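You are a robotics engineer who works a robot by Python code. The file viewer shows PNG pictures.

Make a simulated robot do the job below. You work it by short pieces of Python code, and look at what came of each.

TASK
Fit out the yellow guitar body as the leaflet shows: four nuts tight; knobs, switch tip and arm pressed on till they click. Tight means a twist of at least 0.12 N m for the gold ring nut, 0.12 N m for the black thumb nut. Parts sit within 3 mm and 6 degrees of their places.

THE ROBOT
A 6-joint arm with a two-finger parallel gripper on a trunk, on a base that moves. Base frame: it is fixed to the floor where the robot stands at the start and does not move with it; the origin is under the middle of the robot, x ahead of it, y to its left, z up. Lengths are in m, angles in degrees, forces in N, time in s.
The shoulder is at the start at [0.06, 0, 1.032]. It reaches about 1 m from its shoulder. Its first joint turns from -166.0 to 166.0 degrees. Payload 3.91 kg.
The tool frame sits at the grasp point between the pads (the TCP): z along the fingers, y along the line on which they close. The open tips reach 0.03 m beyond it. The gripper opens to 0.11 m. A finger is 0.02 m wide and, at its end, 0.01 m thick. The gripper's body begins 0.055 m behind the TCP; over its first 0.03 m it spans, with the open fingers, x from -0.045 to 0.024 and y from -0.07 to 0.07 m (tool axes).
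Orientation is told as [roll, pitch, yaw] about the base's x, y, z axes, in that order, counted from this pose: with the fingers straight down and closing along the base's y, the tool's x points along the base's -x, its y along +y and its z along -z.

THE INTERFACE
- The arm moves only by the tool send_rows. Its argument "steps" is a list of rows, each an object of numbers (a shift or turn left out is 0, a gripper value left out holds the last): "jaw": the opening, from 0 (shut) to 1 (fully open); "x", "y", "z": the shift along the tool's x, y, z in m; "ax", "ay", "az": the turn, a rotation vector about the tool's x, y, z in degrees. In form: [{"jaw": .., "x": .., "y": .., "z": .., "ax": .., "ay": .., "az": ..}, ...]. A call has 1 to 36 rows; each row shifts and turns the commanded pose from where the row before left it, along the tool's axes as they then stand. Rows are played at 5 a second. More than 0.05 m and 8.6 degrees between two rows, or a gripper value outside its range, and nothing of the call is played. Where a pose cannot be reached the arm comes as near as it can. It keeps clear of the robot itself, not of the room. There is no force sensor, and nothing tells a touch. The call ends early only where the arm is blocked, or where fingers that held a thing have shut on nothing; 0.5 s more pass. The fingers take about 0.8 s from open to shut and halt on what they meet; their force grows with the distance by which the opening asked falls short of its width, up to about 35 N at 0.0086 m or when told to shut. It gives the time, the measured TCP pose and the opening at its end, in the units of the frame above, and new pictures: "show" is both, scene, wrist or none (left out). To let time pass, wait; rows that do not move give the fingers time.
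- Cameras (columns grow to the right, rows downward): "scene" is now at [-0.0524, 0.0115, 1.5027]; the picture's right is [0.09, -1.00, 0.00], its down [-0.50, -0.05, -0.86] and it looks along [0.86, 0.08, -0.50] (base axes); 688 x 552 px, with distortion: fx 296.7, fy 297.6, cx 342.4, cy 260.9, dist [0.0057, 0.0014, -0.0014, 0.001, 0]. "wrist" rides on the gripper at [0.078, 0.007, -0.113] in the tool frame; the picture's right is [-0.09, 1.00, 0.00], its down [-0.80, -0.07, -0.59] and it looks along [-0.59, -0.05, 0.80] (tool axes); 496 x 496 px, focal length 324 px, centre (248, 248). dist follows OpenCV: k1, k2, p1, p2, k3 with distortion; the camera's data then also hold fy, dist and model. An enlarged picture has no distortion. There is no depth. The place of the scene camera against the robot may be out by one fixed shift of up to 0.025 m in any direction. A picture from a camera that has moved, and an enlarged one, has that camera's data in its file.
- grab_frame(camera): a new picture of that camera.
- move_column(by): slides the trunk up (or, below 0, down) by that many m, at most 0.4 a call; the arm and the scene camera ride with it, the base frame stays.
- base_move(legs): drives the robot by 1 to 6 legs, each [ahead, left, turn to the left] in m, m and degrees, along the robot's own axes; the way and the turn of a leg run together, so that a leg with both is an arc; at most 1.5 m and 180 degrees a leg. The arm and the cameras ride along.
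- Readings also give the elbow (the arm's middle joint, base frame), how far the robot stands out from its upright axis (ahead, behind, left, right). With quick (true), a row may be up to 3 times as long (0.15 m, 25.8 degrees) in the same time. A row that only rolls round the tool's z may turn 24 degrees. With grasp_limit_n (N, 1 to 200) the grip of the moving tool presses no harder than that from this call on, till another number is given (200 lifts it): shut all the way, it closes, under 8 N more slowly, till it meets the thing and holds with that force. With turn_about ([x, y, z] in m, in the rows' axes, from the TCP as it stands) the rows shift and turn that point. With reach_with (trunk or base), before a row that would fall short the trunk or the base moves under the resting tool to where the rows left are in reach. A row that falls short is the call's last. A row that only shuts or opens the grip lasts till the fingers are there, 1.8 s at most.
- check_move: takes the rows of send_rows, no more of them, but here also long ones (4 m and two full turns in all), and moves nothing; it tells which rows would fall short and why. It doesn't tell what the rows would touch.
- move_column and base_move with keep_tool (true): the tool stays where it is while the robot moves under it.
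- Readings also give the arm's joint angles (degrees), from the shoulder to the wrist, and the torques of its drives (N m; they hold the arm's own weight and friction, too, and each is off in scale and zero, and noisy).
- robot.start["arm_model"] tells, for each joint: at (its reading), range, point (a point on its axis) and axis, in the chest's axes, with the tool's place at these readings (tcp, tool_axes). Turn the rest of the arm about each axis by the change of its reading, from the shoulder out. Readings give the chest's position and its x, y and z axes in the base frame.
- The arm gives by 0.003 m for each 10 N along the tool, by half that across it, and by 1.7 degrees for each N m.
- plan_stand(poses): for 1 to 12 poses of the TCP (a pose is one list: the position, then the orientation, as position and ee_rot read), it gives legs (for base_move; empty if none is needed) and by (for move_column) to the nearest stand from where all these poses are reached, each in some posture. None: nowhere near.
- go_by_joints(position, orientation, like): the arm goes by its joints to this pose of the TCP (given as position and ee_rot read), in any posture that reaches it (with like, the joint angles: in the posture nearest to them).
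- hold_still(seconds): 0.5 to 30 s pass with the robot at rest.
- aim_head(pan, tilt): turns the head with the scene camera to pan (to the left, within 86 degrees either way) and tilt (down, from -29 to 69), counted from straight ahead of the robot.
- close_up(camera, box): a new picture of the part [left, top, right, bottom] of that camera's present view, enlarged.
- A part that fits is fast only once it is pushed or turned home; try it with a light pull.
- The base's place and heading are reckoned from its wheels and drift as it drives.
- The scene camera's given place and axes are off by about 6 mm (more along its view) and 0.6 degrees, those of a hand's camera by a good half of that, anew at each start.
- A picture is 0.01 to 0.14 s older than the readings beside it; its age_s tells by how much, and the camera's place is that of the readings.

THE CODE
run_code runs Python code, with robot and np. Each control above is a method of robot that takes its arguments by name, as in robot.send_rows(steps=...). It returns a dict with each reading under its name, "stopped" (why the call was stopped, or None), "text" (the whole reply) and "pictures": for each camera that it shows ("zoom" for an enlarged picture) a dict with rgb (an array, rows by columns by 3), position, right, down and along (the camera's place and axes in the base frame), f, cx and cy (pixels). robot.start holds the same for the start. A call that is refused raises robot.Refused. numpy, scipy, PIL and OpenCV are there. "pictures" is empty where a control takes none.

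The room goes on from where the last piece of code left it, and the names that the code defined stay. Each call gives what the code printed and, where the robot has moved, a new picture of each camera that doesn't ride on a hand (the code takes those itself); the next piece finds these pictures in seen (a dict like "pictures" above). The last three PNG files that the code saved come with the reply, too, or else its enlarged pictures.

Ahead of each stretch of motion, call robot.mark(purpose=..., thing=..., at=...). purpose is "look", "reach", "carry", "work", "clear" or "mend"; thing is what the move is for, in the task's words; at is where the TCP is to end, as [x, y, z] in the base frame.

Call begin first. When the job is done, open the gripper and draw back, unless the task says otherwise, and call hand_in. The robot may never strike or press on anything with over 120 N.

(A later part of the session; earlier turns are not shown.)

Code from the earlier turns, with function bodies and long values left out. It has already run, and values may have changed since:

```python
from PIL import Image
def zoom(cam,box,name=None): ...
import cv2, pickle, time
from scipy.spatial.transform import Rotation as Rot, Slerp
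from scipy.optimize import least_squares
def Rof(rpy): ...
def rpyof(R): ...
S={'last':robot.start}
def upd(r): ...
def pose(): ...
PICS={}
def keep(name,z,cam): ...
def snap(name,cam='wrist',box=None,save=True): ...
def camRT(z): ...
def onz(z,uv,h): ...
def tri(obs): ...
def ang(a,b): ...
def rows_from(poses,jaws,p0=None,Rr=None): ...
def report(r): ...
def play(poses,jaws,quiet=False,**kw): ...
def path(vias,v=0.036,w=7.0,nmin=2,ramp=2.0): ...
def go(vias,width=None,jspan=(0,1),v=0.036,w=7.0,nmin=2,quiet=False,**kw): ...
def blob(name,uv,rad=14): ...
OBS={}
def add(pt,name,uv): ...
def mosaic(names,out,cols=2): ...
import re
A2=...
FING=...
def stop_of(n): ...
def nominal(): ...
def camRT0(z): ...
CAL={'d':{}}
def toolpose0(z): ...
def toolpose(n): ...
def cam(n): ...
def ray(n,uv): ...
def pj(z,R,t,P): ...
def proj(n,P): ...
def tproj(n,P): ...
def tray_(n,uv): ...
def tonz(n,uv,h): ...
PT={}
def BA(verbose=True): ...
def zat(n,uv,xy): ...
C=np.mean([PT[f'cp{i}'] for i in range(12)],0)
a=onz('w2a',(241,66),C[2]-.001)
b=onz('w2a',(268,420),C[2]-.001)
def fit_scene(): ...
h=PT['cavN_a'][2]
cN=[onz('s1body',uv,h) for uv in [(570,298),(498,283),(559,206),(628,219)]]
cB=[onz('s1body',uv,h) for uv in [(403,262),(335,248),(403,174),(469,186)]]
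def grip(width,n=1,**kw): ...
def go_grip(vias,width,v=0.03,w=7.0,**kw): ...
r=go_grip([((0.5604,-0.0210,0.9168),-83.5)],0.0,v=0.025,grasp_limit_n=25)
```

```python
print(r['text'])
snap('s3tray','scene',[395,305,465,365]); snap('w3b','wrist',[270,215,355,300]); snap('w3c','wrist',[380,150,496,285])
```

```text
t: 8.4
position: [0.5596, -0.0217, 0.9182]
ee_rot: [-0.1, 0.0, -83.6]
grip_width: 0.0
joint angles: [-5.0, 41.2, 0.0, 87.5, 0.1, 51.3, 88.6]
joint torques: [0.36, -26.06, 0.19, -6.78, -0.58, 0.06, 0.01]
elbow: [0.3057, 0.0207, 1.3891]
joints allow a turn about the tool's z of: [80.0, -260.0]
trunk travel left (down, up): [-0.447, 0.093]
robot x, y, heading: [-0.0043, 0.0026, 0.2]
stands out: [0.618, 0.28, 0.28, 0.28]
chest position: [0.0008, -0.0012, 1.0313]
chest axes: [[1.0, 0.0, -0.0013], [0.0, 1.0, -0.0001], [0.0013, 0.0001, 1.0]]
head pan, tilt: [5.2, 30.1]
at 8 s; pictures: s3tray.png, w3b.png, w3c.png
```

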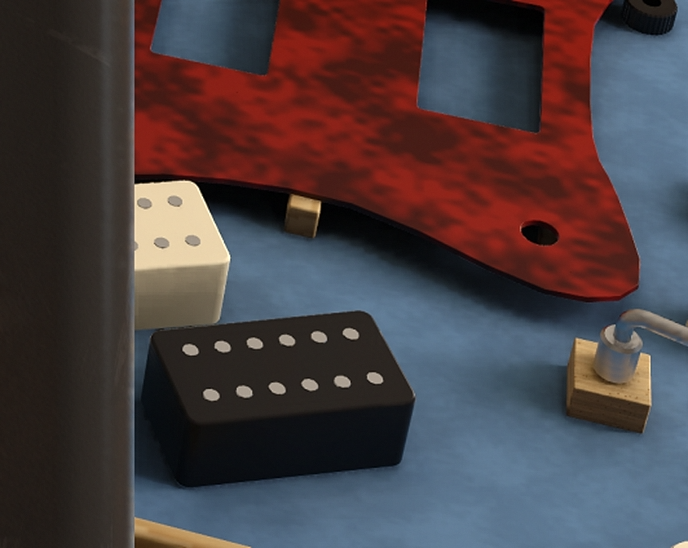

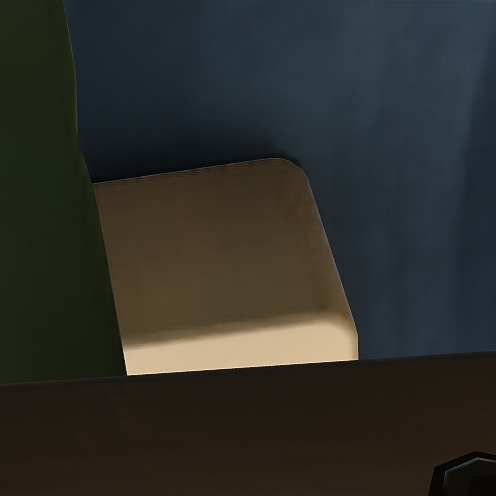

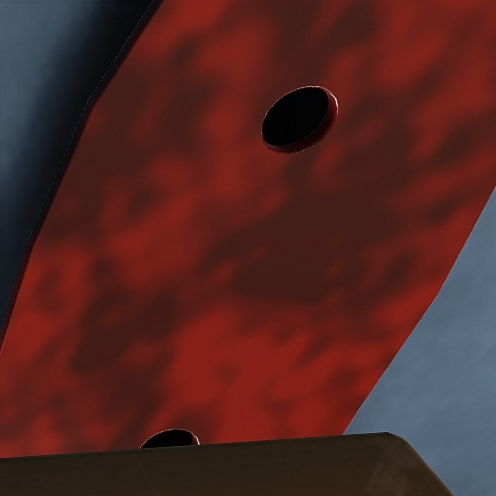

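```python
add('tn1','w3a',blob('w3a',(80,451),22)[0]);add('gh1','w3c',(300,119))
BA()
print(toolpose('w3'))
print('black',[ (onz('s3tray',blob('s3tray',uv,14)[0],0.8957)) for uv in [(190,350),(211,395),(350,334),(375,378)]])
print('cream',[ (onz('s3tray',blob('s3tray',uv,11)[0],0.8957)) for uv in [(175,201),(192,240),(161,243)]])
print(onz('w3b',(200,330),0.8947),onz('w3b',(190,168),0.867))
print(tonz('w3a',(239,213),0.03))
snap('w3d','wrist',[205,165,290,250])
```

```text
cam [-1.1  -1.3  -1.29 -4.43  0.31 -0.1  -0.51  0.57  0.04] sd [0.55 0.36 0.95 1.59 1.8  2.09 0.13 0.26 0.59] rms 0.18 t [ 0.0772  0.0058 -0.1146]
fing [-0.2 -0.3  0.2  0.  -0.3  0.2  0.3 -0.2 -0.1  0.2  0.4  0.3 -0.3  0.1]
w0 [ 0.06  0.03 -0.03  0.42 -0.16 -0.08]
w1 [-0.26 -0.02 -0.07 -0.11  0.64  0.15]
w2 [ 0.22 -0.05  0.14 -0.2  -0.24 -0.09]
w3 [-0.02  0.04 -0.03  0.03  0.   -0.02]
cp0 [0.5484 0.0026 0.8959] [0.3 0.5 1.4] [0.2 0.1 0. ]
cp1 [ 0.5495 -0.0073  0.8959] [0.3 0.6 1.4] [0.1 0.  0. ]
cp2 [ 0.5507 -0.0172  0.8958] [0.3 0.6 1.4] [0.2 0.1 0.2]
cp3 [ 0.5518 -0.0271  0.8958] [0.3 0.6 1.4] [0.2 0.1 0. ]
cp4 [ 0.5529 -0.037   0.8959] [0.3 0.7 1.4] [0.1 0.1 0. ]
cp5 [ 0.554  -0.047   0.8958] [0.3 0.7 1.4] [0.3 0.2 0. ]
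cp6 [0.5662 0.0046 0.8959] [0.3 0.6 1.5] [0.2 0.3 0.1]
cp7 [ 0.5673 -0.0053  0.8959] [0.3 0.6 1.5] [0.2 0.1 0.1]
cp8 [ 0.5685 -0.0152  0.8959] [0.3 0.6 1.5] [0.3 0.1 0.1]
cp9 [ 0.5696 -0.0251  0.896 ] [0.3 0.7 1.5] [0.3 0.3 0.2]
cp10 [ 0.5707 -0.035   0.8959] [0.3 0.7 1.5] [0.4 0.2 0. ]
cp11 [ 0.5719 -0.0449  0.8958] [0.3 0.7 1.5] [0.2 0.3 0.3]
tn1 [ 0.5265 -0.0712  0.8784] [0.3 0.8 1.5] [0.3 0.2 0.3 0.1]
gh1 [ 0.657  -0.0115  0.883 ] [1.2 1.  2.3] [0.1 0.1 0. ]
bp0 [ 0.5264 -0.1201  0.8959] [0.3 0.8 1.4] [0. 0.]
bp6 [ 0.5439 -0.116   0.8961] [0.3 0.9 1.4] [0.1 0. ]
bp1 [ 0.5286 -0.1298  0.8959] [0.4 0.9 1.4] [0.1 0. ]
bp7 [ 0.5461 -0.1258  0.8959] [0.4 0.9 1.4] [0.2 0.1]
swtop [0.6713 0.2193 0.9188] [1.9 1.  3. ] [1.  0.3]
cavN_a [0.7189 0.2081 0.9008] [2.5 1.1 3.5] [0.7 0.2]
(array([ 0.5598, -0.0213,  0.9183]), array([[-0.11  ,  0.9939, -0.0014],
       [ 0.9939,  0.11  ,  0.0002],
       [ 0.0003, -0.0013, -1.    ]]))
black [array([ 0.5442, -0.1161,  0.8957]), array([ 0.5269, -0.1201,  0.8957]), array([ 0.5553, -0.1644,  0.8957]), array([ 0.538 , -0.1686,  0.8957])]
cream [array([ 0.6078, -0.1181,  0.8957]), array([ 0.5905, -0.1217,  0.8957]), array([ 0.5886, -0.112 ,  0.8957])]
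[ 0.592  -0.0616  0.8947] [ 0.5949 -0.0622  0.867 ]
[0.0098 0.     0.03  ]
at 8 s; pictures: w3d.png
```

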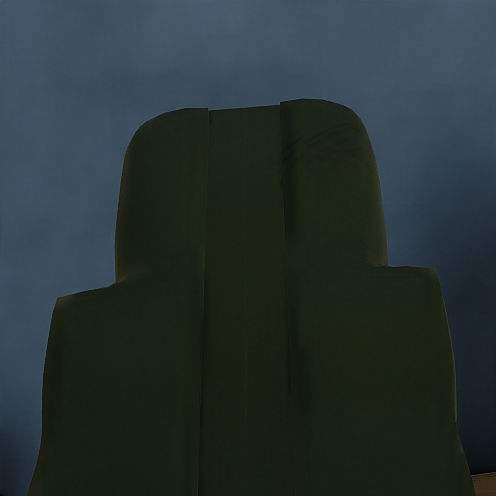

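```python
robot.mark(purpose='mend',thing='cream pickup',at=[0.5942,-0.0954,0.916])
r=go([((0.566,-0.034,0.950),-82.5),((0.5945,-0.095,0.955),-78.5)],width=0.053,v=0.028,jspan=(0.2,1))
snap('w4');snap('w4a','wrist',[165,105,335,275])
```

```text
t 10.0 pos [0.5944, -0.0961, 0.957] rot [0.0, -0.1, -78.4] grip 0.0537 err mm [-0.1 -1.1  2. ] stopped None
   q [3.3, 41.8, 0.0, 78.1, -0.1, 59.8, 75.2] tau [0.08, -27.89, 0.19, -7.71, -0.71, -0.08, 0.05]
at 10 s; pictures: scene, w4.png, w4a.png
```

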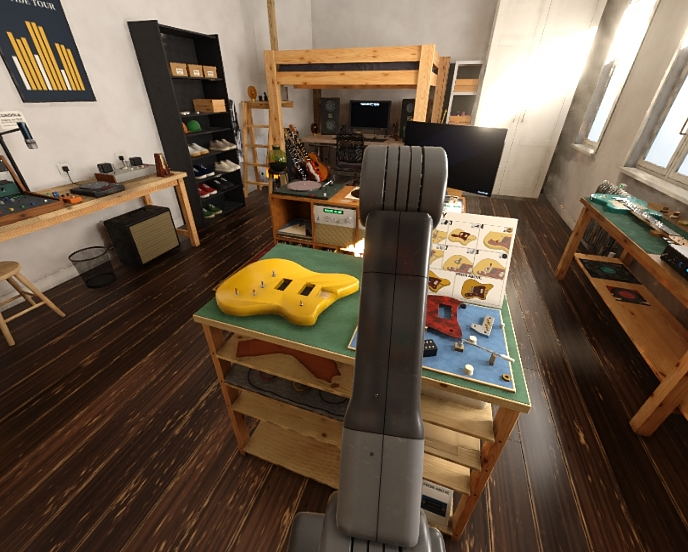

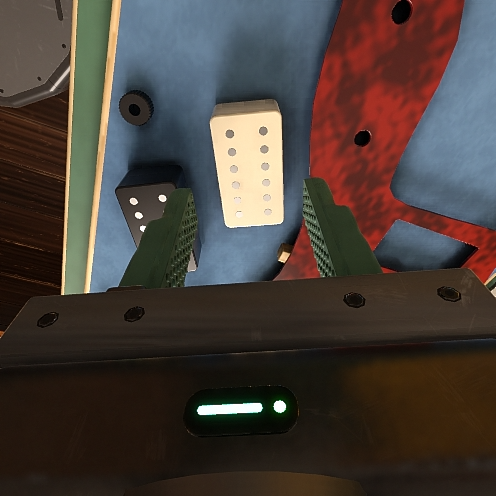

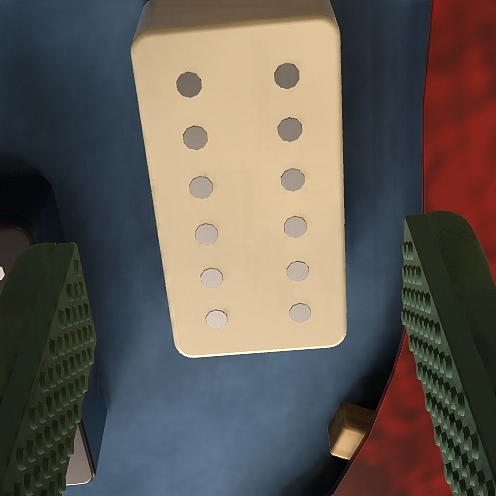

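```python
POLES=np.array([[x,y,0] for y in (-0.009,0.009) for x in (0.025,0.015,0.005,-0.005,-0.015,-0.025)])
def pnp_tool(n,model,uvs,x0,flat=False):
    def res(x):
        rv=x[3:6].copy()
        if flat: rv[:2]=0
        return np.r_[(tproj(n,Rot.from_rotvec(rv).apply(model)+x[:3])-uvs).ravel(),x[3:5]*1e-2]
    s=least_squares(res,np.r_[x0,0,0,0],x_scale=1e-3); return s.x[:3],np.degrees(s.x[3:]),np.sqrt(np.mean(s.fun**2))
U=np.array([blob('w4a',uv,19)[0] for uv in [(189,84),(195,137),(201,187),(206,234),(211,278),(217,319),(286,76),(289,129),(292,180),(295,227),(297,271),(300,313)]])
t_,a_,e_=pnp_tool('w4a',POLES,U,[0,0,0.06]);print(t_,a_,e_); p,R=toolpose('w4');print(p,p+R@t_,rpyof(R))
snap('w4b','wrist',[320,0,480,160]);snap('w4c','wrist',[95,80,215,250]);snap('w4d','wrist',[366,150,496,280],save=False)
snap('s4body','scene',[225,255,340,335],save=False)
```

```text
[-0.0007  0.0011  0.0615] [ 0.3049 -0.0936  0.0828] 0.1150422188709695
[ 0.5936 -0.0962  0.9568] [ 0.595  -0.0967  0.8953] [  0.0625  -0.1086 -78.4569]
at 10 s; pictures: w4b.png, w4c.png
```

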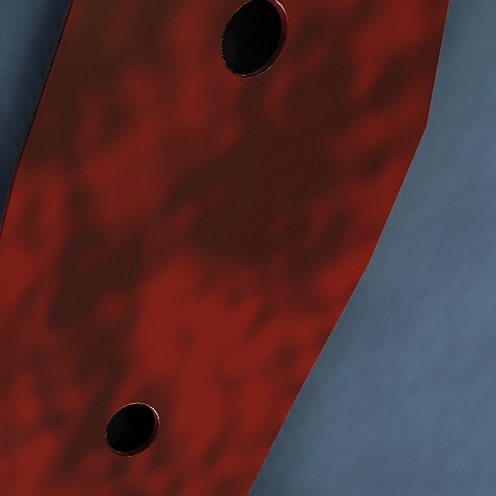

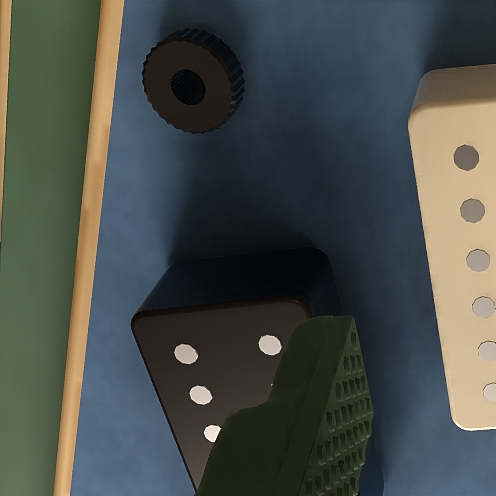

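```python
add('tn1','w4c',(188.5,87.5));add('gh1','w4b',(254.5,37));add('gh2','w4b',(133,430));add('gh2','w1b',(172,319.5))
for k,uv in dict(bp0=(186,354),bp1=(201,395),bp6=(270,345)).items(): add(k,'w4c',blob('w4c',uv,17)[0])
def sync(n):
    S['cp'],S['cR']=toolpose(n)
def level(R): return Rof([0,0,rpyof(R)[2]])
sync('w4')
tgt=S['cp']+S['cR']@(t_-[0,0,0.0205])
r=go([(tgt,-78.5)],v=0.02)
snap('w5a','wrist',[150,100,340,290])
def poles(n,guess,rad=20):
    uv=tproj(n,POLES+guess); ok=[];U=[]
    for i,p in enumerate(uv):
        try:
            c,a=blob(n,p,rad)
            if 120<a<900 and np.linalg.norm(c-p)<14: ok.append(i);U.append(c)
        except Exception as e: pass
    return pnp_tool(n,POLES[ok],np.array(U),guess)+(len(ok),)
print(poles('w5a',np.array([0,0,0.0205])))
```

```text
t 11.1 pos [0.5949, -0.097, 0.9141] rot [0.0, -0.1, -78.5] grip 0.0537 err mm [-0.  -0.3 -1.7] stopped None
   q [3.3, 45.5, 0.0, 79.6, -0.1, 54.7, 75.3] tau [0.33, -30.14, 0.17, -6.81, -0.62, -0.06, -0.02]
(array([-0.0005,  0.0002,  0.0198]), array([ 0.3049, -0.2096,  0.0679]), np.float64(0.1398483301811923), 12)
at 11 s; pictures: scene, w5a.png
```

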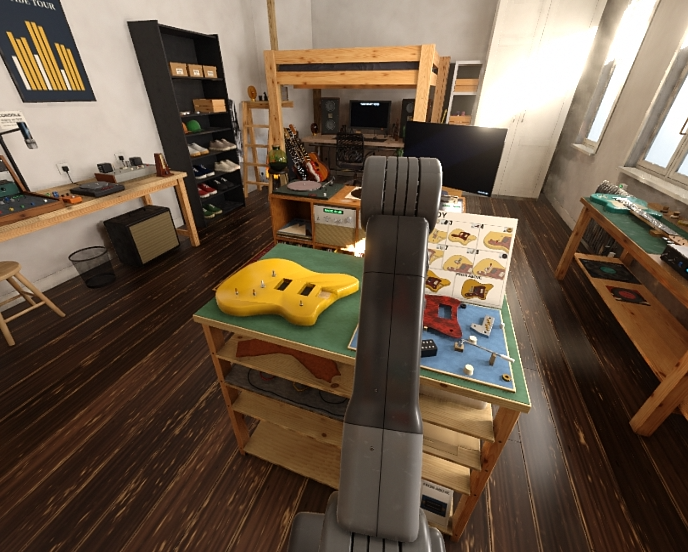

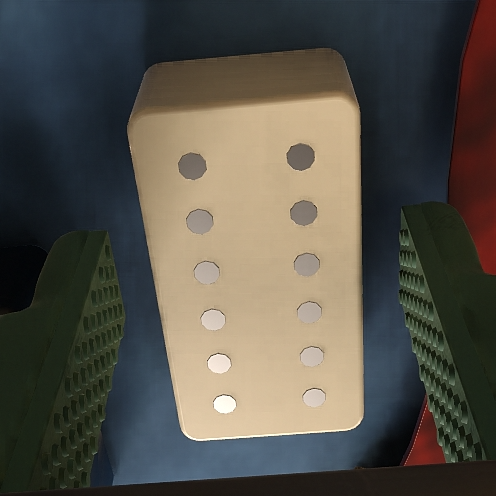

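```python
r=grip(0.0,grasp_limit_n=15)
snap('w6a','wrist',[150,100,340,290])
if r['grip_width']>0.02: print(poles('w6a',np.array([0,0,0.02])))
```

```text
t 12.5 pos [0.5954, -0.0973, 0.9145] rot [-0.1, -0.1, -78.5] grip 0.0379 err mm [ 0.5 -0.6 -1.3] stopped None
   q [3.3, 45.6, 0.0, 79.4, -0.1, 55.0, 75.2] tau [0.26, -28.46, 0.27, -6.44, -0.43, 0.23, -0.05]
(array([ 0.0001, -0.    ,  0.0187]), array([-0.5896,  0.7803, -0.1512]), np.float64(1.1078561670585703), 12)
at 13 s; pictures: scene, w6a.png
```

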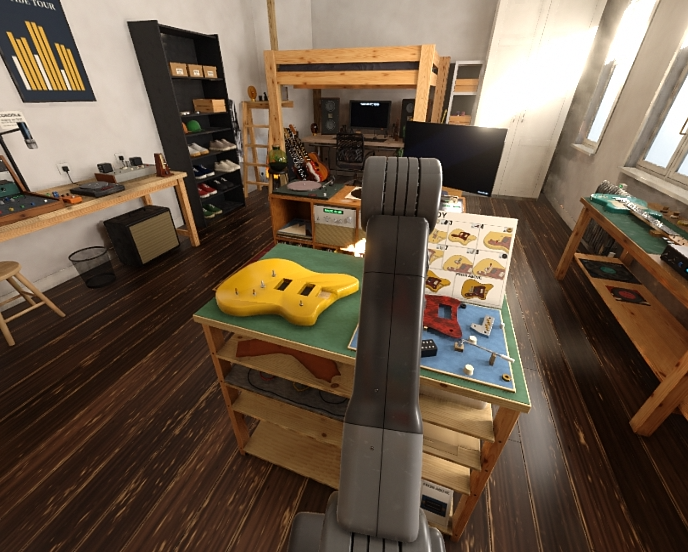

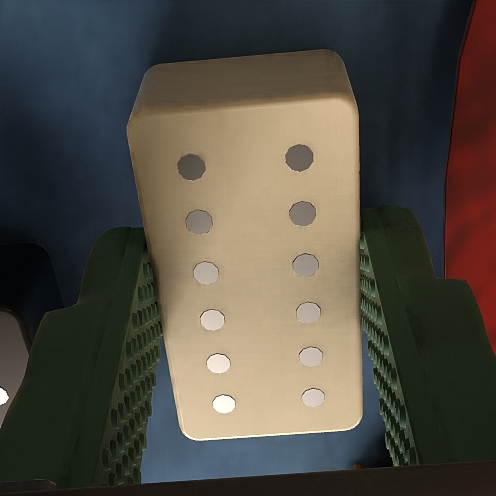

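```python
def pnp_tool(n,model,uvs,x0,flat=False):
    def res(x):
        rv=x[3:6].copy()
        if flat: rv[:2]=0
        return np.r_[(tproj(n,Rot.from_rotvec(rv).apply(model)+x[:3])-uvs).ravel(),x[3:5]*1e-2]
    s=least_squares(res,np.r_[x0,0,0,0],x_scale=1e-3); s=least_squares(res,s.x,x_scale=1e-3,loss='cauchy',f_scale=0.4)
    return s.x[:3],np.degrees(s.x[3:]),np.median(np.abs(s.fun))
robot.mark(purpose='carry',thing='cream pickup',at=[0.7565,0.2185,0.932])
r=go([((0.603,-0.085,0.975),-72),((0.73,0.135,1.04),-22)])
snap('w7');snap('w7a','wrist',[150,100,340,290],save=False);print(poles('w7a',np.array([0,0,0.02])))
```

```text
t 15.8 pos [0.7316, 0.1356, 1.039] rot [0.1, 0.0, -22.1] grip 0.0379 err mm [ 1.6  0.6 -1. ] stopped None
   q [-16.8, 55.1, 0.0, 38.8, 0.2, 86.0, 38.9] tau [0.76, -36.94, 0.21, -10.59, -0.83, -0.03, -0.05]
(array([-0.0008,  0.    ,  0.0203]), array([-0.2737,  0.432 , -0.0234]), np.float64(0.17968286061216077), 12)
at 16 s; pictures: scene, w7.png
```

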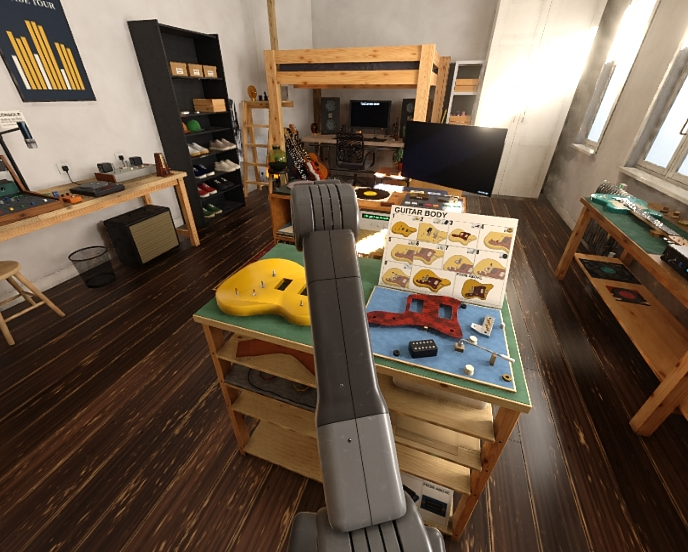

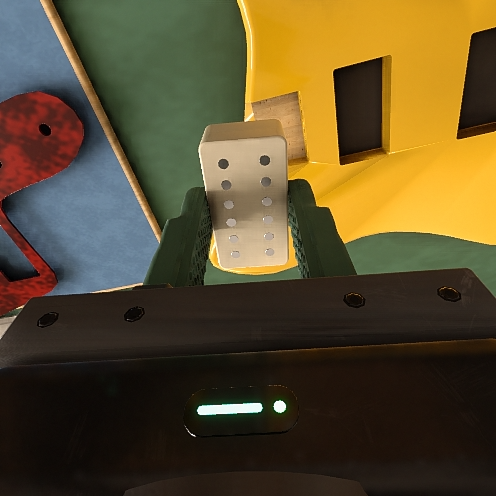

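```python
snap('w7b','wrist',[298,45,428,175]);snap('w7c','wrist',[366,20,496,150],save=False);snap('w7d','wrist',[0,80,100,180],save=False);snap('w7e','wrist',[235,80,325,170],save=False)
snap('s7tray','scene',[360,280,470,368]);snap('s7leaf','scene',[378,215,448,295]);snap('s7tray2','scene',[440,300,525,390],save=False)
```

```text
at 16 s; pictures: w7b.png, s7tray.png, s7leaf.png
```

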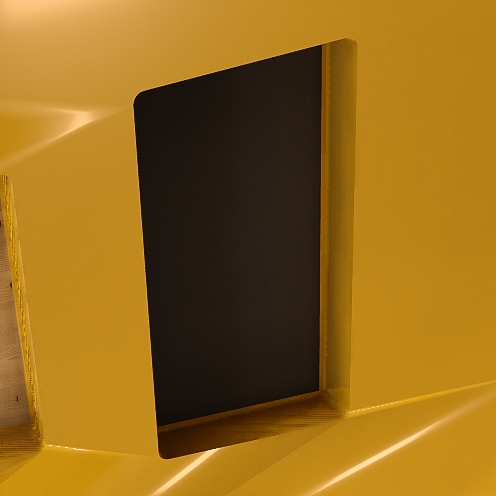

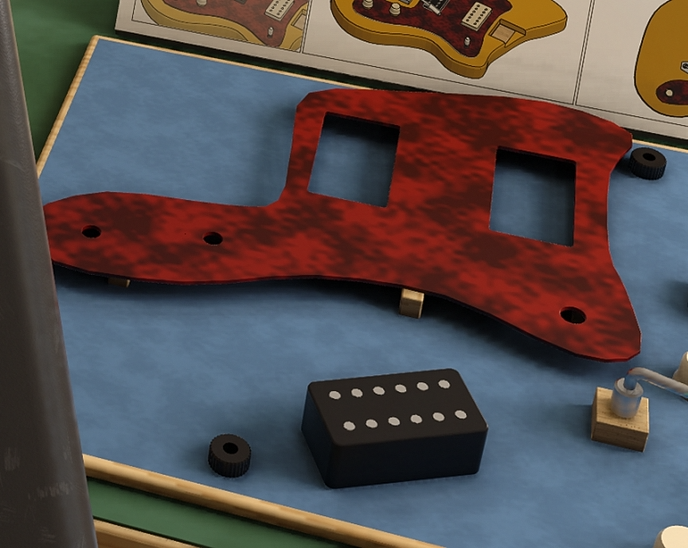

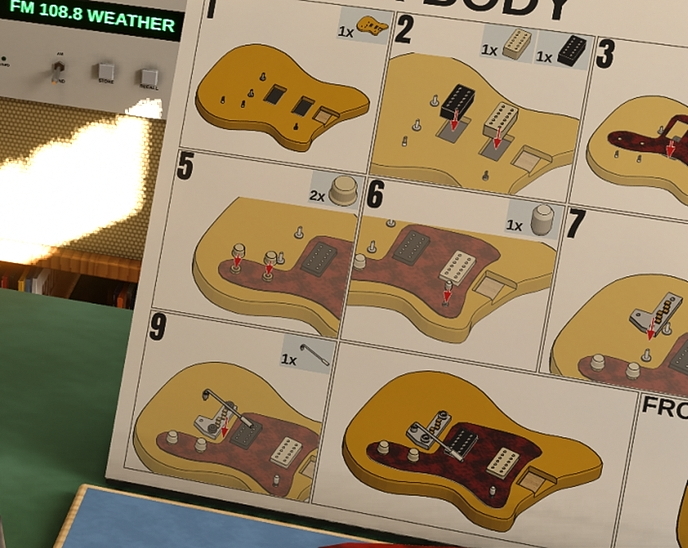

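```python
add('cavN_a','w7b',(133,94));add('cavN_b','w7b',(357,35));add('cavN_c','w7b',(348,419));add('cavN_d','w7b',(159,461))
add('cavN_a','w1c',(420.5,247));add('cavN_d','w1c',(451.5,474));add('cavN_a','w0b',(176,334.5));add('cavN_b','w0b',(241,341.5))
add('cavN_a','s1body',(570,299));add('cavN_b','s1body',(497,283));add('cavN_c','s1body',(559,205.5));add('cavN_d','s1body',(629,219))
add('gh1','s7tray',(91,232));add('gh2','s7tray',(213,238.5));add('tn1','s7tray',(230,448))
BA();fit_scene()
h=np.mean([PT[k][2] for k in('cavN_a','cavN_d')])
cN=np.array([onz('w7b',OBS['cavN_'+k]['w7b'],h) for k in 'abcd']);print(cN,cN.mean(0),ang(cN[0],cN[3]),ang(cN[1],cN[2]),np.linalg.norm(cN-np.roll(cN,1,0),axis=1))
Image.fromarray(PICS['s7tray2']['rgb']).save('a.png');mosaic(['w7c','w7d'],'b.png')
```

```text
cam [-1.46 -0.72 -1.3  -3.17  0.32  0.88 -0.51  0.57  0.04] sd [0.47 0.3  0.88 1.47 1.53 1.43 0.12 0.23 0.59] rms 0.18 t [ 0.0772  0.006  -0.1146]
fing [-0.2 -0.2  0.3  0.1 -0.3  0.   0.3 -0.3 -0.2  0.2  0.4  0.4 -0.4 -0. ]
w0 [ 0.05  0.06 -0.02  0.42 -0.09 -0.06]
w1 [-0.24 -0.08 -0.03 -0.29  0.58 -0.  ]
w2 [ 0.28 -0.16  0.18 -0.31 -0.35 -0.05]
w3 [-0.01 -0.04 -0.09  0.01  0.01 -0.05]
w4 [-0.04  0.19 -0.04  0.16  0.   -0.08]
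w7 [-0.02  0.03 -0.01  0.05  0.04  0.04]
cp0 [0.5486 0.0022 0.8955] [0.2 0.4 1.2] [0.2 0.1 0. ]
cp1 [ 0.5497 -0.0077  0.8955] [0.2 0.4 1.2] [0.1 0.  0. ]
cp2 [ 0.5509 -0.0177  0.8955] [0.2 0.5 1.2] [0.2 0.1 0.2]
cp3 [ 0.552  -0.0276  0.8954] [0.2 0.5 1.2] [0.2 0.1 0. ]
cp4 [ 0.5531 -0.0375  0.8955] [0.2 0.5 1.2] [0.1 0.1 0. ]
cp5 [ 0.5542 -0.0475  0.8954] [0.2 0.5 1.2] [0.3 0.2 0.1]
cp6 [0.5665 0.0042 0.8955] [0.3 0.4 1.3] [0.3 0.2 0.1]
cp7 [ 0.5676 -0.0057  0.8955] [0.3 0.5 1.3] [0.1 0.1 0. ]
cp8 [ 0.5687 -0.0157  0.8955] [0.3 0.5 1.3] [0.3 0.2 0.1]
cp9 [ 0.5698 -0.0256  0.8955] [0.3 0.5 1.3] [0.3 0.3 0.2]
cp10 [ 0.5709 -0.0355  0.8955] [0.3 0.5 1.3] [0.3 0.2 0. ]
cp11 [ 0.5721 -0.0455  0.8954] [0.3 0.6 1.3] [0.3 0.3 0.3]
tn1 [ 0.5266 -0.072   0.8777] [0.3 0.5 1.2] [0.5 0.4 0.2 0.3 0.3]
gh1 [ 0.6574 -0.0121  0.8824] [0.4 0.5 1.2] [0.2 0.2 0.2 0. ]
bp0 [ 0.5264 -0.1207  0.8956] [0.3 0.6 1.1] [0. 0. 0.]
bp6 [ 0.544  -0.1166  0.8958] [0.2 0.6 1.1] [0. 0. 0.]
bp1 [ 0.5287 -0.1304  0.8957] [0.3 0.6 1.1] [0.1 0.  0.1]
bp7 [ 0.5462 -0.1265  0.8956] [0.3 0.7 1.2] [0.3 0.1]
swtop [0.6721 0.2192 0.918 ] [1.7 0.9 2.9] [1.  0.3]
cavN_a [0.72   0.208  0.8992] [0.7 0.5 1.7] [0.7 0.3 0. ]
gh2 [ 0.6581 -0.0719  0.8828] [0.9 0.8 2.2] [0.  0.1]
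cavN_b [0.7292 0.2464 0.8995] [0.8 0.7 2.2] [0.  0.1]
cavN_d [0.7899 0.1909 0.8988] [1.2 0.5 2.2] [0.1 0.1]
scene [-6.5 13.3 -9.8 -5.5 -3.2  2.1] [('tn1', [-0.2, -0.2]), ('gh1', [0.4, -0.7]), ('bp0', [-0.2, 0.5]), ('bp6', [-0.1, 0.3]), ('swtop', [-0.1, 0.7]), ('cavN_a', [0.1, 0.0]), ('gh2', [0.1, -0.7]), ('cavN_b', [-0.4, -0.2]), ('cavN_d', [0.4, 0.3])]
[[0.72   0.2081 0.899 ]
 [0.7293 0.2465 0.899 ]
 [0.7992 0.2293 0.899 ]
 [0.7898 0.1908 0.899 ]] [0.7596 0.2187 0.899 ] -13.878383278042426 -13.85466626751691 [0.0719 0.0395 0.0719 0.0395]
at 16 s; pictures: a.png, b.png
```

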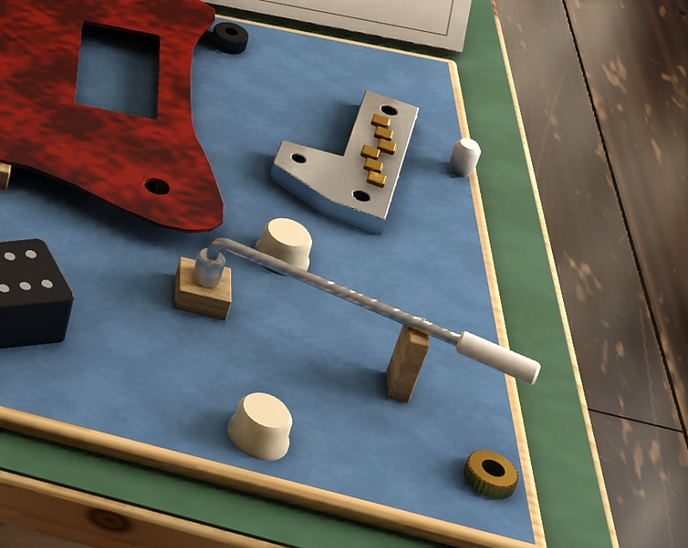

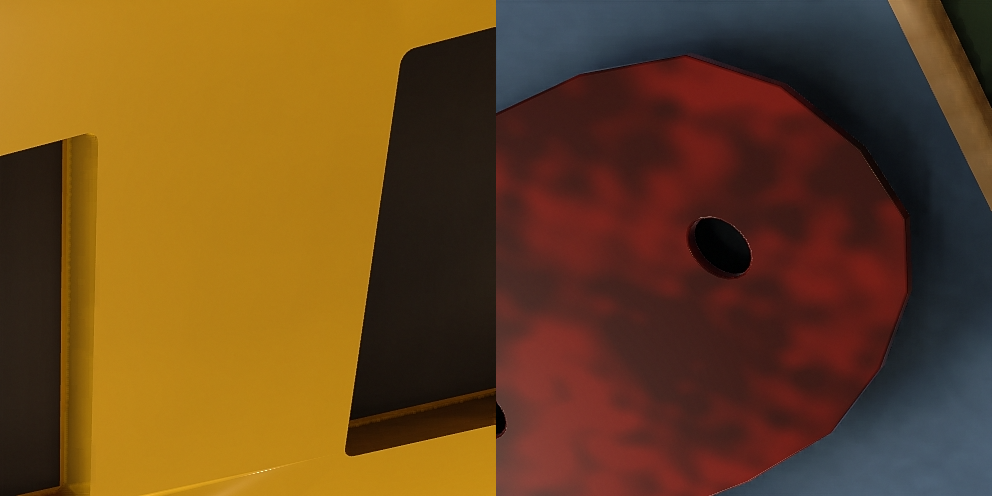

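```python
add('gh1','w7d',(223.5,247));add('cavB_a','w7c',(402,50));add('cavB_d','w7c',(344,458));add('cavB_a','w0b',(322,352));add('cavB_b','w0b',(386,359))
YB=-13.87; off=np.array([-0.0008,0,0.0203])
tgt=np.array([0.7596,0.2187,0.899+0.028+0.014])-Rof([0,0,YB])@off
r=go([(tgt+[-0.002,-0.006,0.03],YB-0.5),(tgt,YB)],v=0.03)
snap('w8');snap('w8a','wrist',[150,85,340,275]);print(poles('w8a',off))
```

```text
t 17.7 pos [0.7599, 0.2194, 0.962] rot [0.2, 0.4, -14.0] grip 0.0379 err mm [1.1 0.5 0.7] stopped None
   q [-22.4, 66.5, 0.0, 28.4, 0.3, 85.2, 36.4] tau [0.44, -41.84, 0.27, -10.44, -0.8, 0.1, 0.01]
(array([-0.0008,  0.0001,  0.0203]), array([-0.0881,  0.2504,  0.0469]), np.float64(0.10578863131374305), 12)
at 18 s; pictures: scene, w8.png, w8a.png
```

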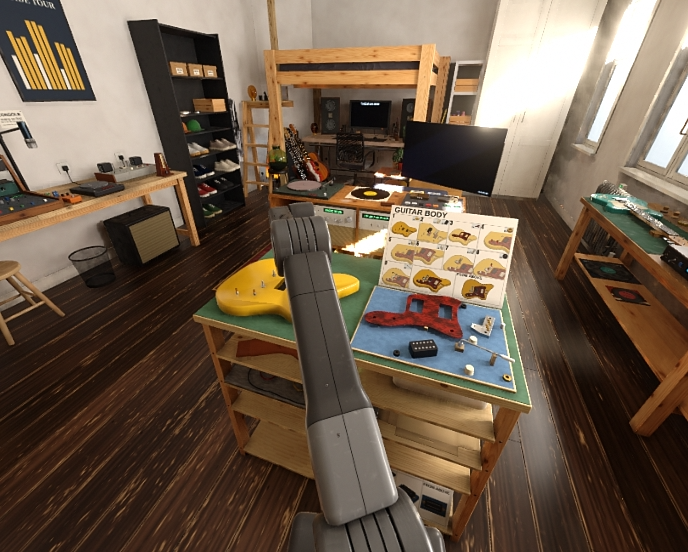

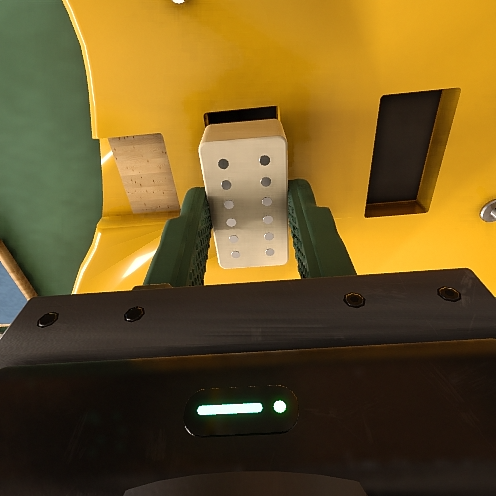

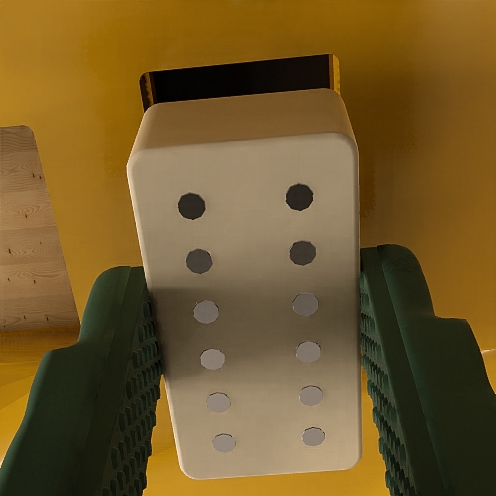

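```python
snap('w8b','wrist',[195,85,295,185],save=False);snap('w8c','wrist',[340,80,485,225],save=False);mosaic(['w8b','w8c'],'a.png')
snap('s8tray','scene',[340,275,470,379])
```

```text
at 18 s; pictures: a.png, s8tray.png
```

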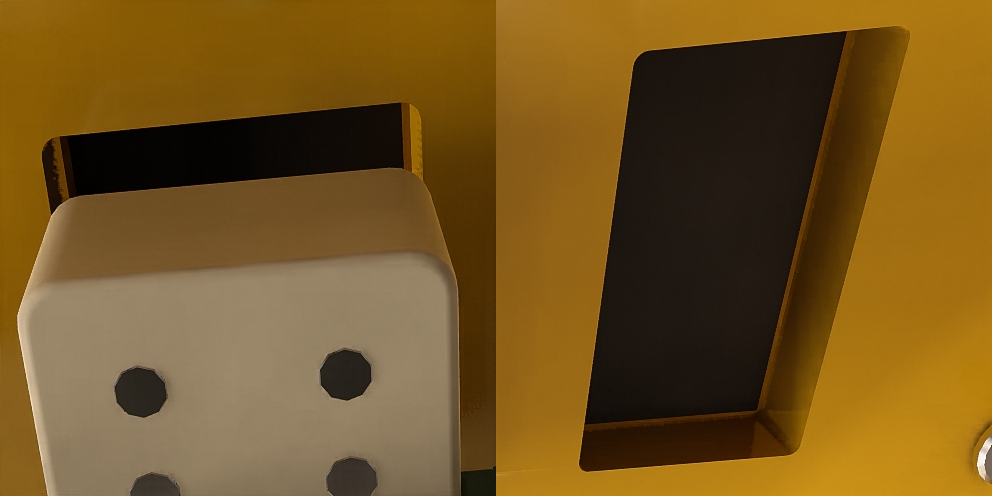

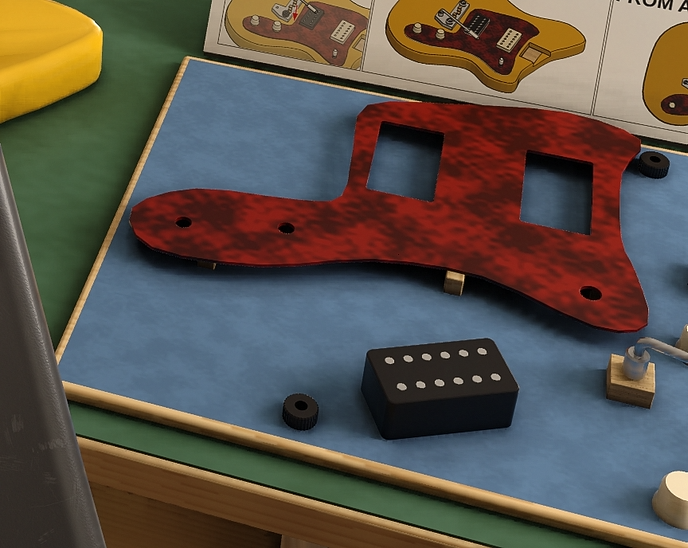

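```python
add('cavN_a','w8b',(39.5,138.5));add('cavN_b','w8b',(420,101))
for k,uv in zip('abcd',[(139.5,52),(416,24.5),(301,454),(82,472)]): add('cavB_'+k,'w8c',uv)
for k,uv in zip('abcd',[(403,263),(334,248),(403,173.5),(470,186)]): add('cavB_'+k,'s1body',uv)
BA(False);fit_scene()
for k in PT:
    if k[:3]=='cav':print(k,PT[k])
h=np.mean([PT[k][2] for k in PT if k[:3]=='cav']);print(h,CAL['d']['w8'],CAL['d']['w7'])
cB=np.array([onz('w8c',OBS['cavB_'+k]['w8c'],h) for k in 'abcd']);print(cB.mean(0),ang(cB[0],cB[3]),ang(cB[1],cB[2]),np.linalg.norm(cB-np.roll(cB,1,0),axis=1))
a,b=[onz('w8b',OBS['cavN_'+k]['w8b'],h) for k in 'ab'];print(a,b,np.linalg.norm(a-b),ang(a,cB[1])-90,np.linalg.norm(a+b-cB[0]-cB[1])/2)
CN=(a+b)/2+(cB.mean(0)-cB[:2].mean(0));CB=cB.mean(0);print(CN)
p,R=toolpose('w8');print(p,rpyof(R),'pickup bottom',p+R@np.array([-0.0007,0.0001,0.0483]))
print('floor',zat('w8c',(170,423),onz('w8c',(191,463),h)))
```

```text
cam [-1.25 -0.85 -1.89 -4.51  0.57 -0.02 -0.47  0.74  0.05] sd [0.41 0.26 0.83 1.24 1.32 1.14 0.12 0.21 0.59] rms 0.22 t [ 0.0775  0.0058 -0.1151]
scene [-6.8 12.6 -8.6 -3.8 -3.   2.3] [('tn1', [-0.1, -0.2]), ('gh1', [0.4, -0.7]), ('bp0', [-0.2, 0.4]), ('bp6', [-0.2, 0.3]), ('swtop', [-0.1, 1.0]), ('cavN_a', [0.2, -0.1]), ('gh2', [0.2, -0.6]), ('cavN_b', [-0.4, -0.0]), ('cavN_d', [0.3, 0.3]), ('cavB_a', [0.2, -0.1]), ('cavB_d', [0.3, 0.2]), ('cavB_b', [-0.5, -0.5])]
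cavN_a [0.719  0.2083 0.9013]
cavN_b [0.7284 0.2467 0.9009]
cavN_d [0.7888 0.1913 0.9006]
cavB_a [0.7404 0.296  0.9008]
cavB_d [0.8102 0.279  0.9008]
cavB_b [0.7498 0.3344 0.901 ]
0.9009091707818615 [ 0.0001 -0.0002 -0.0001 -0.0002 -0.0001  0.0001] [-0.0003  0.0002  0.      0.0007  0.0003 -0.0002]
[0.78   0.3068 0.9009] -13.705995531889457 -13.652201349671923 [0.0719 0.0395 0.0718 0.0396]
[0.719  0.2082 0.9009] [0.7284 0.2467 0.9009] 0.03963045329577764 -13.722487546616378 0.09041507860344995
[0.7586 0.2189 0.9009]
[0.7597 0.2189 0.9617] [  0.0952   0.3802 -14.0045] pickup bottom [0.7601 0.219  0.9134]
floor [0.8144 0.2994 0.887 ]
at 18 s; pictures: none, as the robot has not moved
```

```python
t_,a_,_,_=poles('w8a',off);print(t_,a_);off=t_.copy();YB=-13.7;ZB=0.9009
sync('w8')
tgt=CN+[0,0,0.028]-Rof([0,0,YB])@off
r=go([(tgt+[0,0,0.006],YB),(tgt+[0,0,0.0015],YB)],v=0.006)
snap('w9a','wrist',[150,85,340,275],save=False);print(poles('w9a',off))
snap('w9b','wrist',[195,85,295,185],save=False);snap('w9c','wrist',[345,85,495,235],save=False)
def draw(n,polys,col=(0,255,255),pts=None):
    im=PICS[n]['rgb'].copy() if isinstance(n,str) else n
    for P in polys:
        cv2.polylines(im,[np.round((np.atleast_2d(P)-0.5)*16).astype(np.int32)],True,col,1,cv2.LINE_AA,4)
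    if pts is not None:
        for p in np.atleast_2d(pts): cv2.drawMarker(im,(int(p[0]),int(p[1])),col,cv2.MARKER_CROSS,9,1)
    return im
def rect(c,yaw,l,w): return np.array(c)+Rot.from_euler('z',yaw,degrees=True).apply(np.array([[-l,-w,0],[-l,w,0],[l,w,0],[l,-w,0]])/2)
mosaic([draw('w9b',[proj('w9b',rect(CN,YB,.0718,.0396))]),draw('w9c',[proj('w9c',rect(CB,YB,.0718,.0396))])],'a.png')
p,R=toolpose('w9a');print(p,rpyof(R),'pickup bottom',p+R@(off+[0,0,.028])-CN)
```

```text
[-0.0006  0.      0.0198] [-0.1489  0.2615 -0.0058]
t 18.7 pos [0.7588, 0.2182, 0.9513] rot [0.2, -0.2, -13.5] grip 0.0379 err mm [ 0.7 -0.8  1.1] stopped None
   q [-22.5, 66.5, 0.0, 30.4, 0.1, 82.8, 36.0] tau [0.34, -41.56, 0.18, -9.72, -0.79, -0.06, 0.02]
(array([-0.0006,  0.    ,  0.0199]), array([-0.1427,  0.1877, -0.0126]), np.float64(0.12220113025399826), 12)
[0.7588 0.2188 0.9506] [  0.1684  -0.1748 -13.5508] pickup bottom [ 0.0009 -0.0001  0.0019]
at 19 s; pictures: scene, a.png
```

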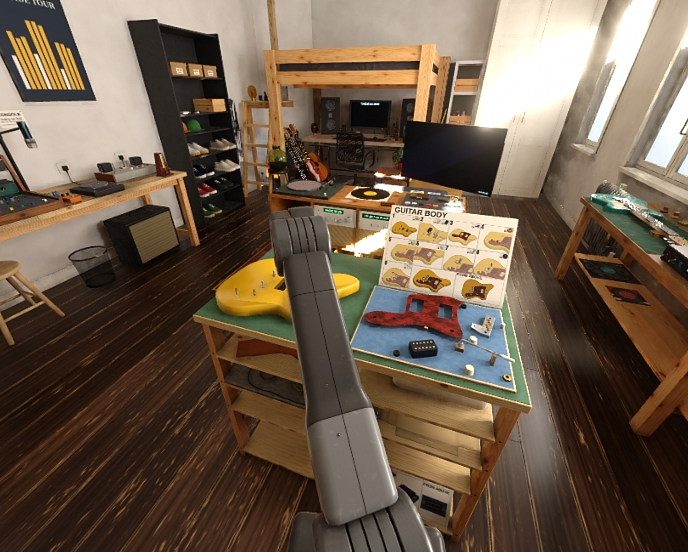

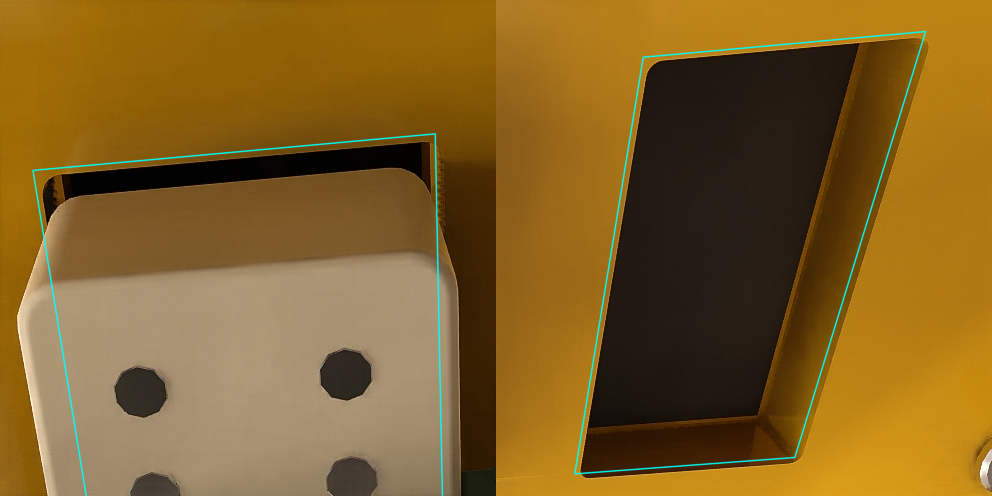

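```python
add('cavN_a','w9b',(40,176.5));add('cavN_b','w9b',(443,139.5))
for k,uv in zip('abcd',[(151,62.5),(433,37),(303,462),(84,478)]): add('cavB_'+k,'w9c',uv)
def localize(st,obs,sig=1.0):
    """obs: list of (pic, point3d, uv)"""
    def res(x):
        CAL['d'][st]=x*1e-3
        return np.r_[np.concatenate([np.ravel(proj(n,P)-uv)/sig for n,P,uv in obs]),x[:3]/0.35,x[3:]/1.0]
    s=least_squares(res,np.zeros(6));res(s.x);print('loc',st,s.x.round(2),s.fun[:-6].round(1))
def loc(st): localize(st,[(n,PT[k],uv) for k,o in OBS.items() if k in PT for n,uv in o.items() if stop_of(n)==st])
loc('w9');sync('w9a')
e=S['cp']+S['cR']@(off+[0,0,.028])-CN;print(e)
p0=S['cp']-[e[0],e[1],0]
r=go([(p0-[0,0,0.002],None),(p0-[0,0,e[2]+0.0135],None)],v=0.005)
snap('w10a','wrist',[150,85,340,275]);print(poles('w10a',off))
```

```text
loc w9 [-0.69 -0.47 -0.27 -0.25  0.63  0.54] [ 0.3 -0.  -0.5  1.   0.3 -0.9 -1.9 -0.8  0.8 -0.6]
[ 0.0002 -0.0006  0.0016]
t 20.2 pos [0.7581, 0.2197, 0.933] rot [0.1, -0.1, -13.6] grip 0.0379 err mm [ 0.2  0.8 -2.2] stopped None
   q [-22.5, 67.4, 0.0, 31.1, 0.1, 81.2, 36.1] tau [0.77, -41.28, 0.12, -10.39, -0.82, 0.04, -0.05]
(array([-0.0005,  0.    ,  0.0198]), array([-0.1965,  0.2932, -0.0342]), np.float64(0.08421305611288687), 12)
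at 20 s; pictures: scene, w10a.png
```

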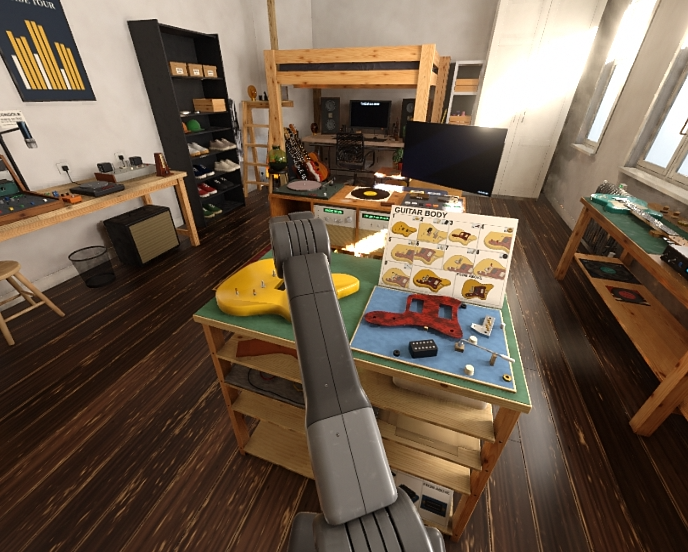

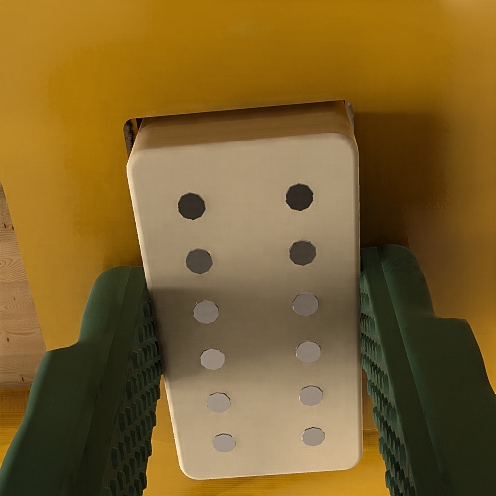

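```python
print(toolpose('w10a')[0])
robot.mark(purpose='clear',thing='cream pickup',at=[0.758,0.219,0.933])
q=(S['cp']-[0,0,0.0008],S['cR'])
r=play([q,q],[None,0.056/0.11])
snap('w11a','wrist',[150,85,340,275]);t_,a_,e_,n_=poles('w11a',off);print(t_,a_,e_,n_)
p,R=toolpose('w11a');print(p,p+R@t_)
print([onz('s7tray',blob('s7tray',uv,9)[0],PT['bp0'][2]) for uv in [(334,394),(349,426),(444,384),(460,414)]],PT['bp0'],PT['bp6'],PT['bp1'],PT['bp7'])
```

```text
[0.7587 0.2204 0.9337]
t 20.8 pos [0.7584, 0.2203, 0.9328] rot [-0.4, -0.1, -13.6] grip 0.0552 err mm [ 0.5  1.4 -1.6] stopped None
   q [-22.7, 67.6, 0.0, 30.9, -0.4, 81.5, 36.3] tau [0.22, -40.3, 0.17, -9.07, -0.81, -0.05, 0.0]
[-0.0004 -0.      0.0202] [-0.4472  0.2049  0.0467] 0.08397864506993358 12
[0.7585 0.2206 0.9324] [0.7588 0.2203 0.9123]
[array([ 0.5444, -0.1165,  0.8961]), array([ 0.5269, -0.1206,  0.8961]), array([ 0.5556, -0.1652,  0.8961]), array([ 0.5383, -0.1693,  0.8961])] [ 0.5266 -0.1204  0.8961] [ 0.5441 -0.1163  0.8962] [ 0.5288 -0.1301  0.8961] [ 0.5463 -0.1261  0.8961]
at 21 s; pictures: scene, w11a.png
```

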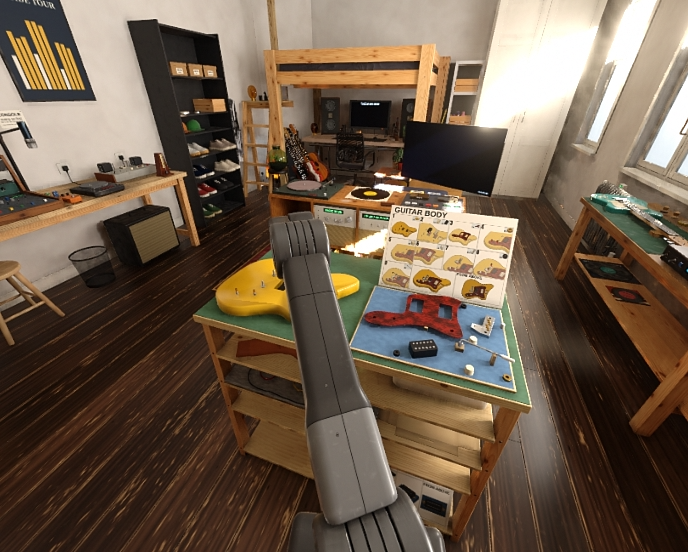

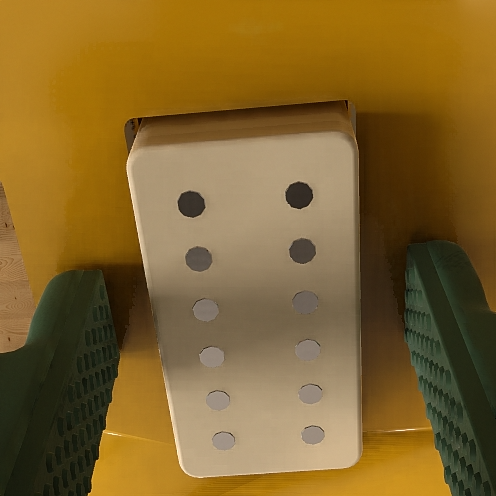

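```python
sync('w11a')
robot.mark(purpose='reach',thing='black pickup',at=[0.5413,-0.1429,0.9165])
r=go([((0.755,0.214,0.975),-14.5),((0.60,-0.04,1.005),-58),((0.5413,-0.1429,0.965),-77)])
snap('w12');snap('w12a','wrist',[165,75,335,245]);t_,a_,e_,n_=poles('w12a',np.array([0,0,0.069]));print(t_,a_,e_,n_)
```

```text
t 25.0 pos [0.5401, -0.1438, 0.9634] rot [0.2, 0.1, -76.7] grip 0.0552 err mm [-1.2 -0.9 -1.6] stopped None
   q [9.2, 37.2, 0.0, 85.5, 0.2, 57.1, 67.5] tau [0.04, -25.5, 0.16, -7.78, -0.71, 0.0, 0.04]
[0.     0.0001 0.0666] [ 0.3065 -0.2005  0.2121] 0.022132584067421135 12
at 25 s; pictures: scene, w12.png, w12a.png
```

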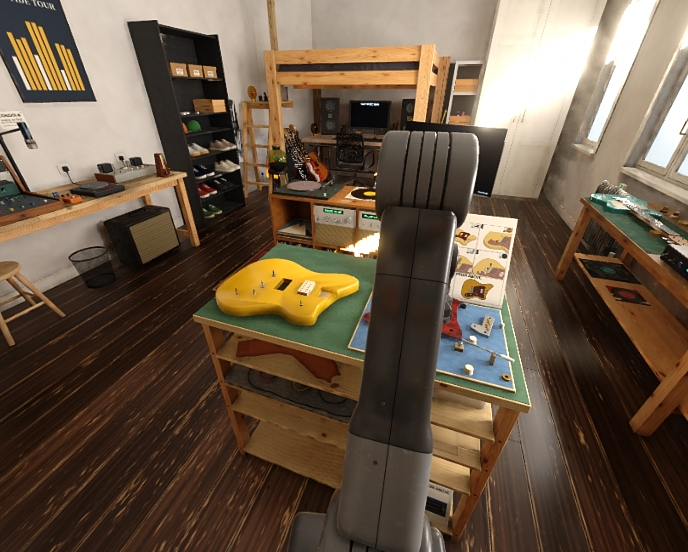

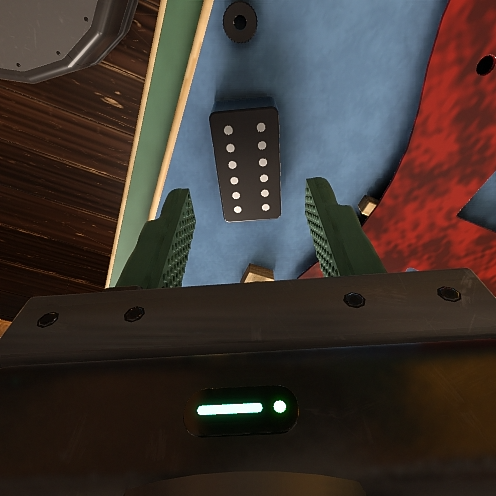

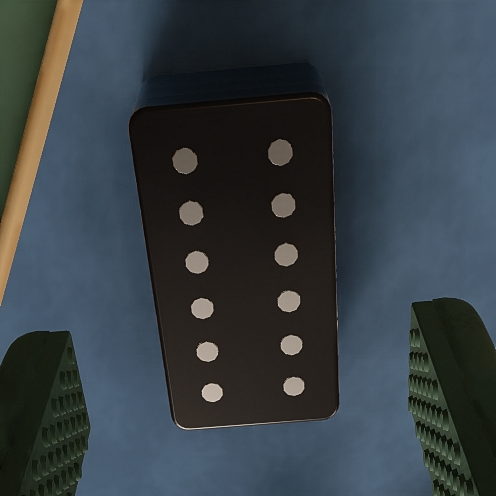

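```python
for i,uv in enumerate(tproj('w12a',POLES+t_)): add(f'bp{i}','w12a',blob('w12a',uv,19)[0])
snap('w12b','wrist',[200,0,285,85],save=False);snap('w12c','wrist',[411,25,496,110],save=False);snap('s12body','scene',[225,255,325,330],save=False)
sync('w12')
tgt=S['cp']+S['cR']@(t_-[0,0,0.0205])
r=go([(tgt,-76.95)],v=0.02)
snap('w13a','wrist',[150,100,340,290],save=False);res_=poles('w13a',np.array([0,0,0.0205]));print(res_)
if res_[3]>=10 and np.abs(res_[0]-[0,0,.0205]).max()<0.003:
    for i,uv in enumerate(tproj('w13a',POLES+res_[0])): add(f'bp{i}','w13a',blob('w13a',uv,20)[0])
    r=grip(0.0)
snap('w14a','wrist',[150,100,340,290],save=False)
mosaic(['w12b','w12c','w14a'],'a.png',3)
```

```text
t 26.3 pos [0.5402, -0.1423, 0.9173] rot [0.0, 0.2, -77.2] grip 0.0552 err mm [-0.1  1.   0.4] stopped None
   q [9.2, 41.5, 0.0, 87.4, 0.3, 51.1, 68.0] tau [0.34, -27.58, 0.13, -6.38, -0.58, -0.06, 0.01]
(array([-0.0001,  0.0003,  0.0205]), array([ 0.0313, -0.3854, -0.3103]), np.float64(0.030259143664622457), 12)
t 27.9 pos [0.5403, -0.1428, 0.9176] rot [-0.3, 0.3, -77.3] grip 0.0377 err mm [0.  0.5 0.7] stopped None
   q [9.3, 41.6, 0.0, 87.2, 0.3, 51.5, 67.8] tau [0.64, -27.08, 0.14, -7.16, -0.58, 0.08, -0.04]
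at 28 s; pictures: scene, a.png
```

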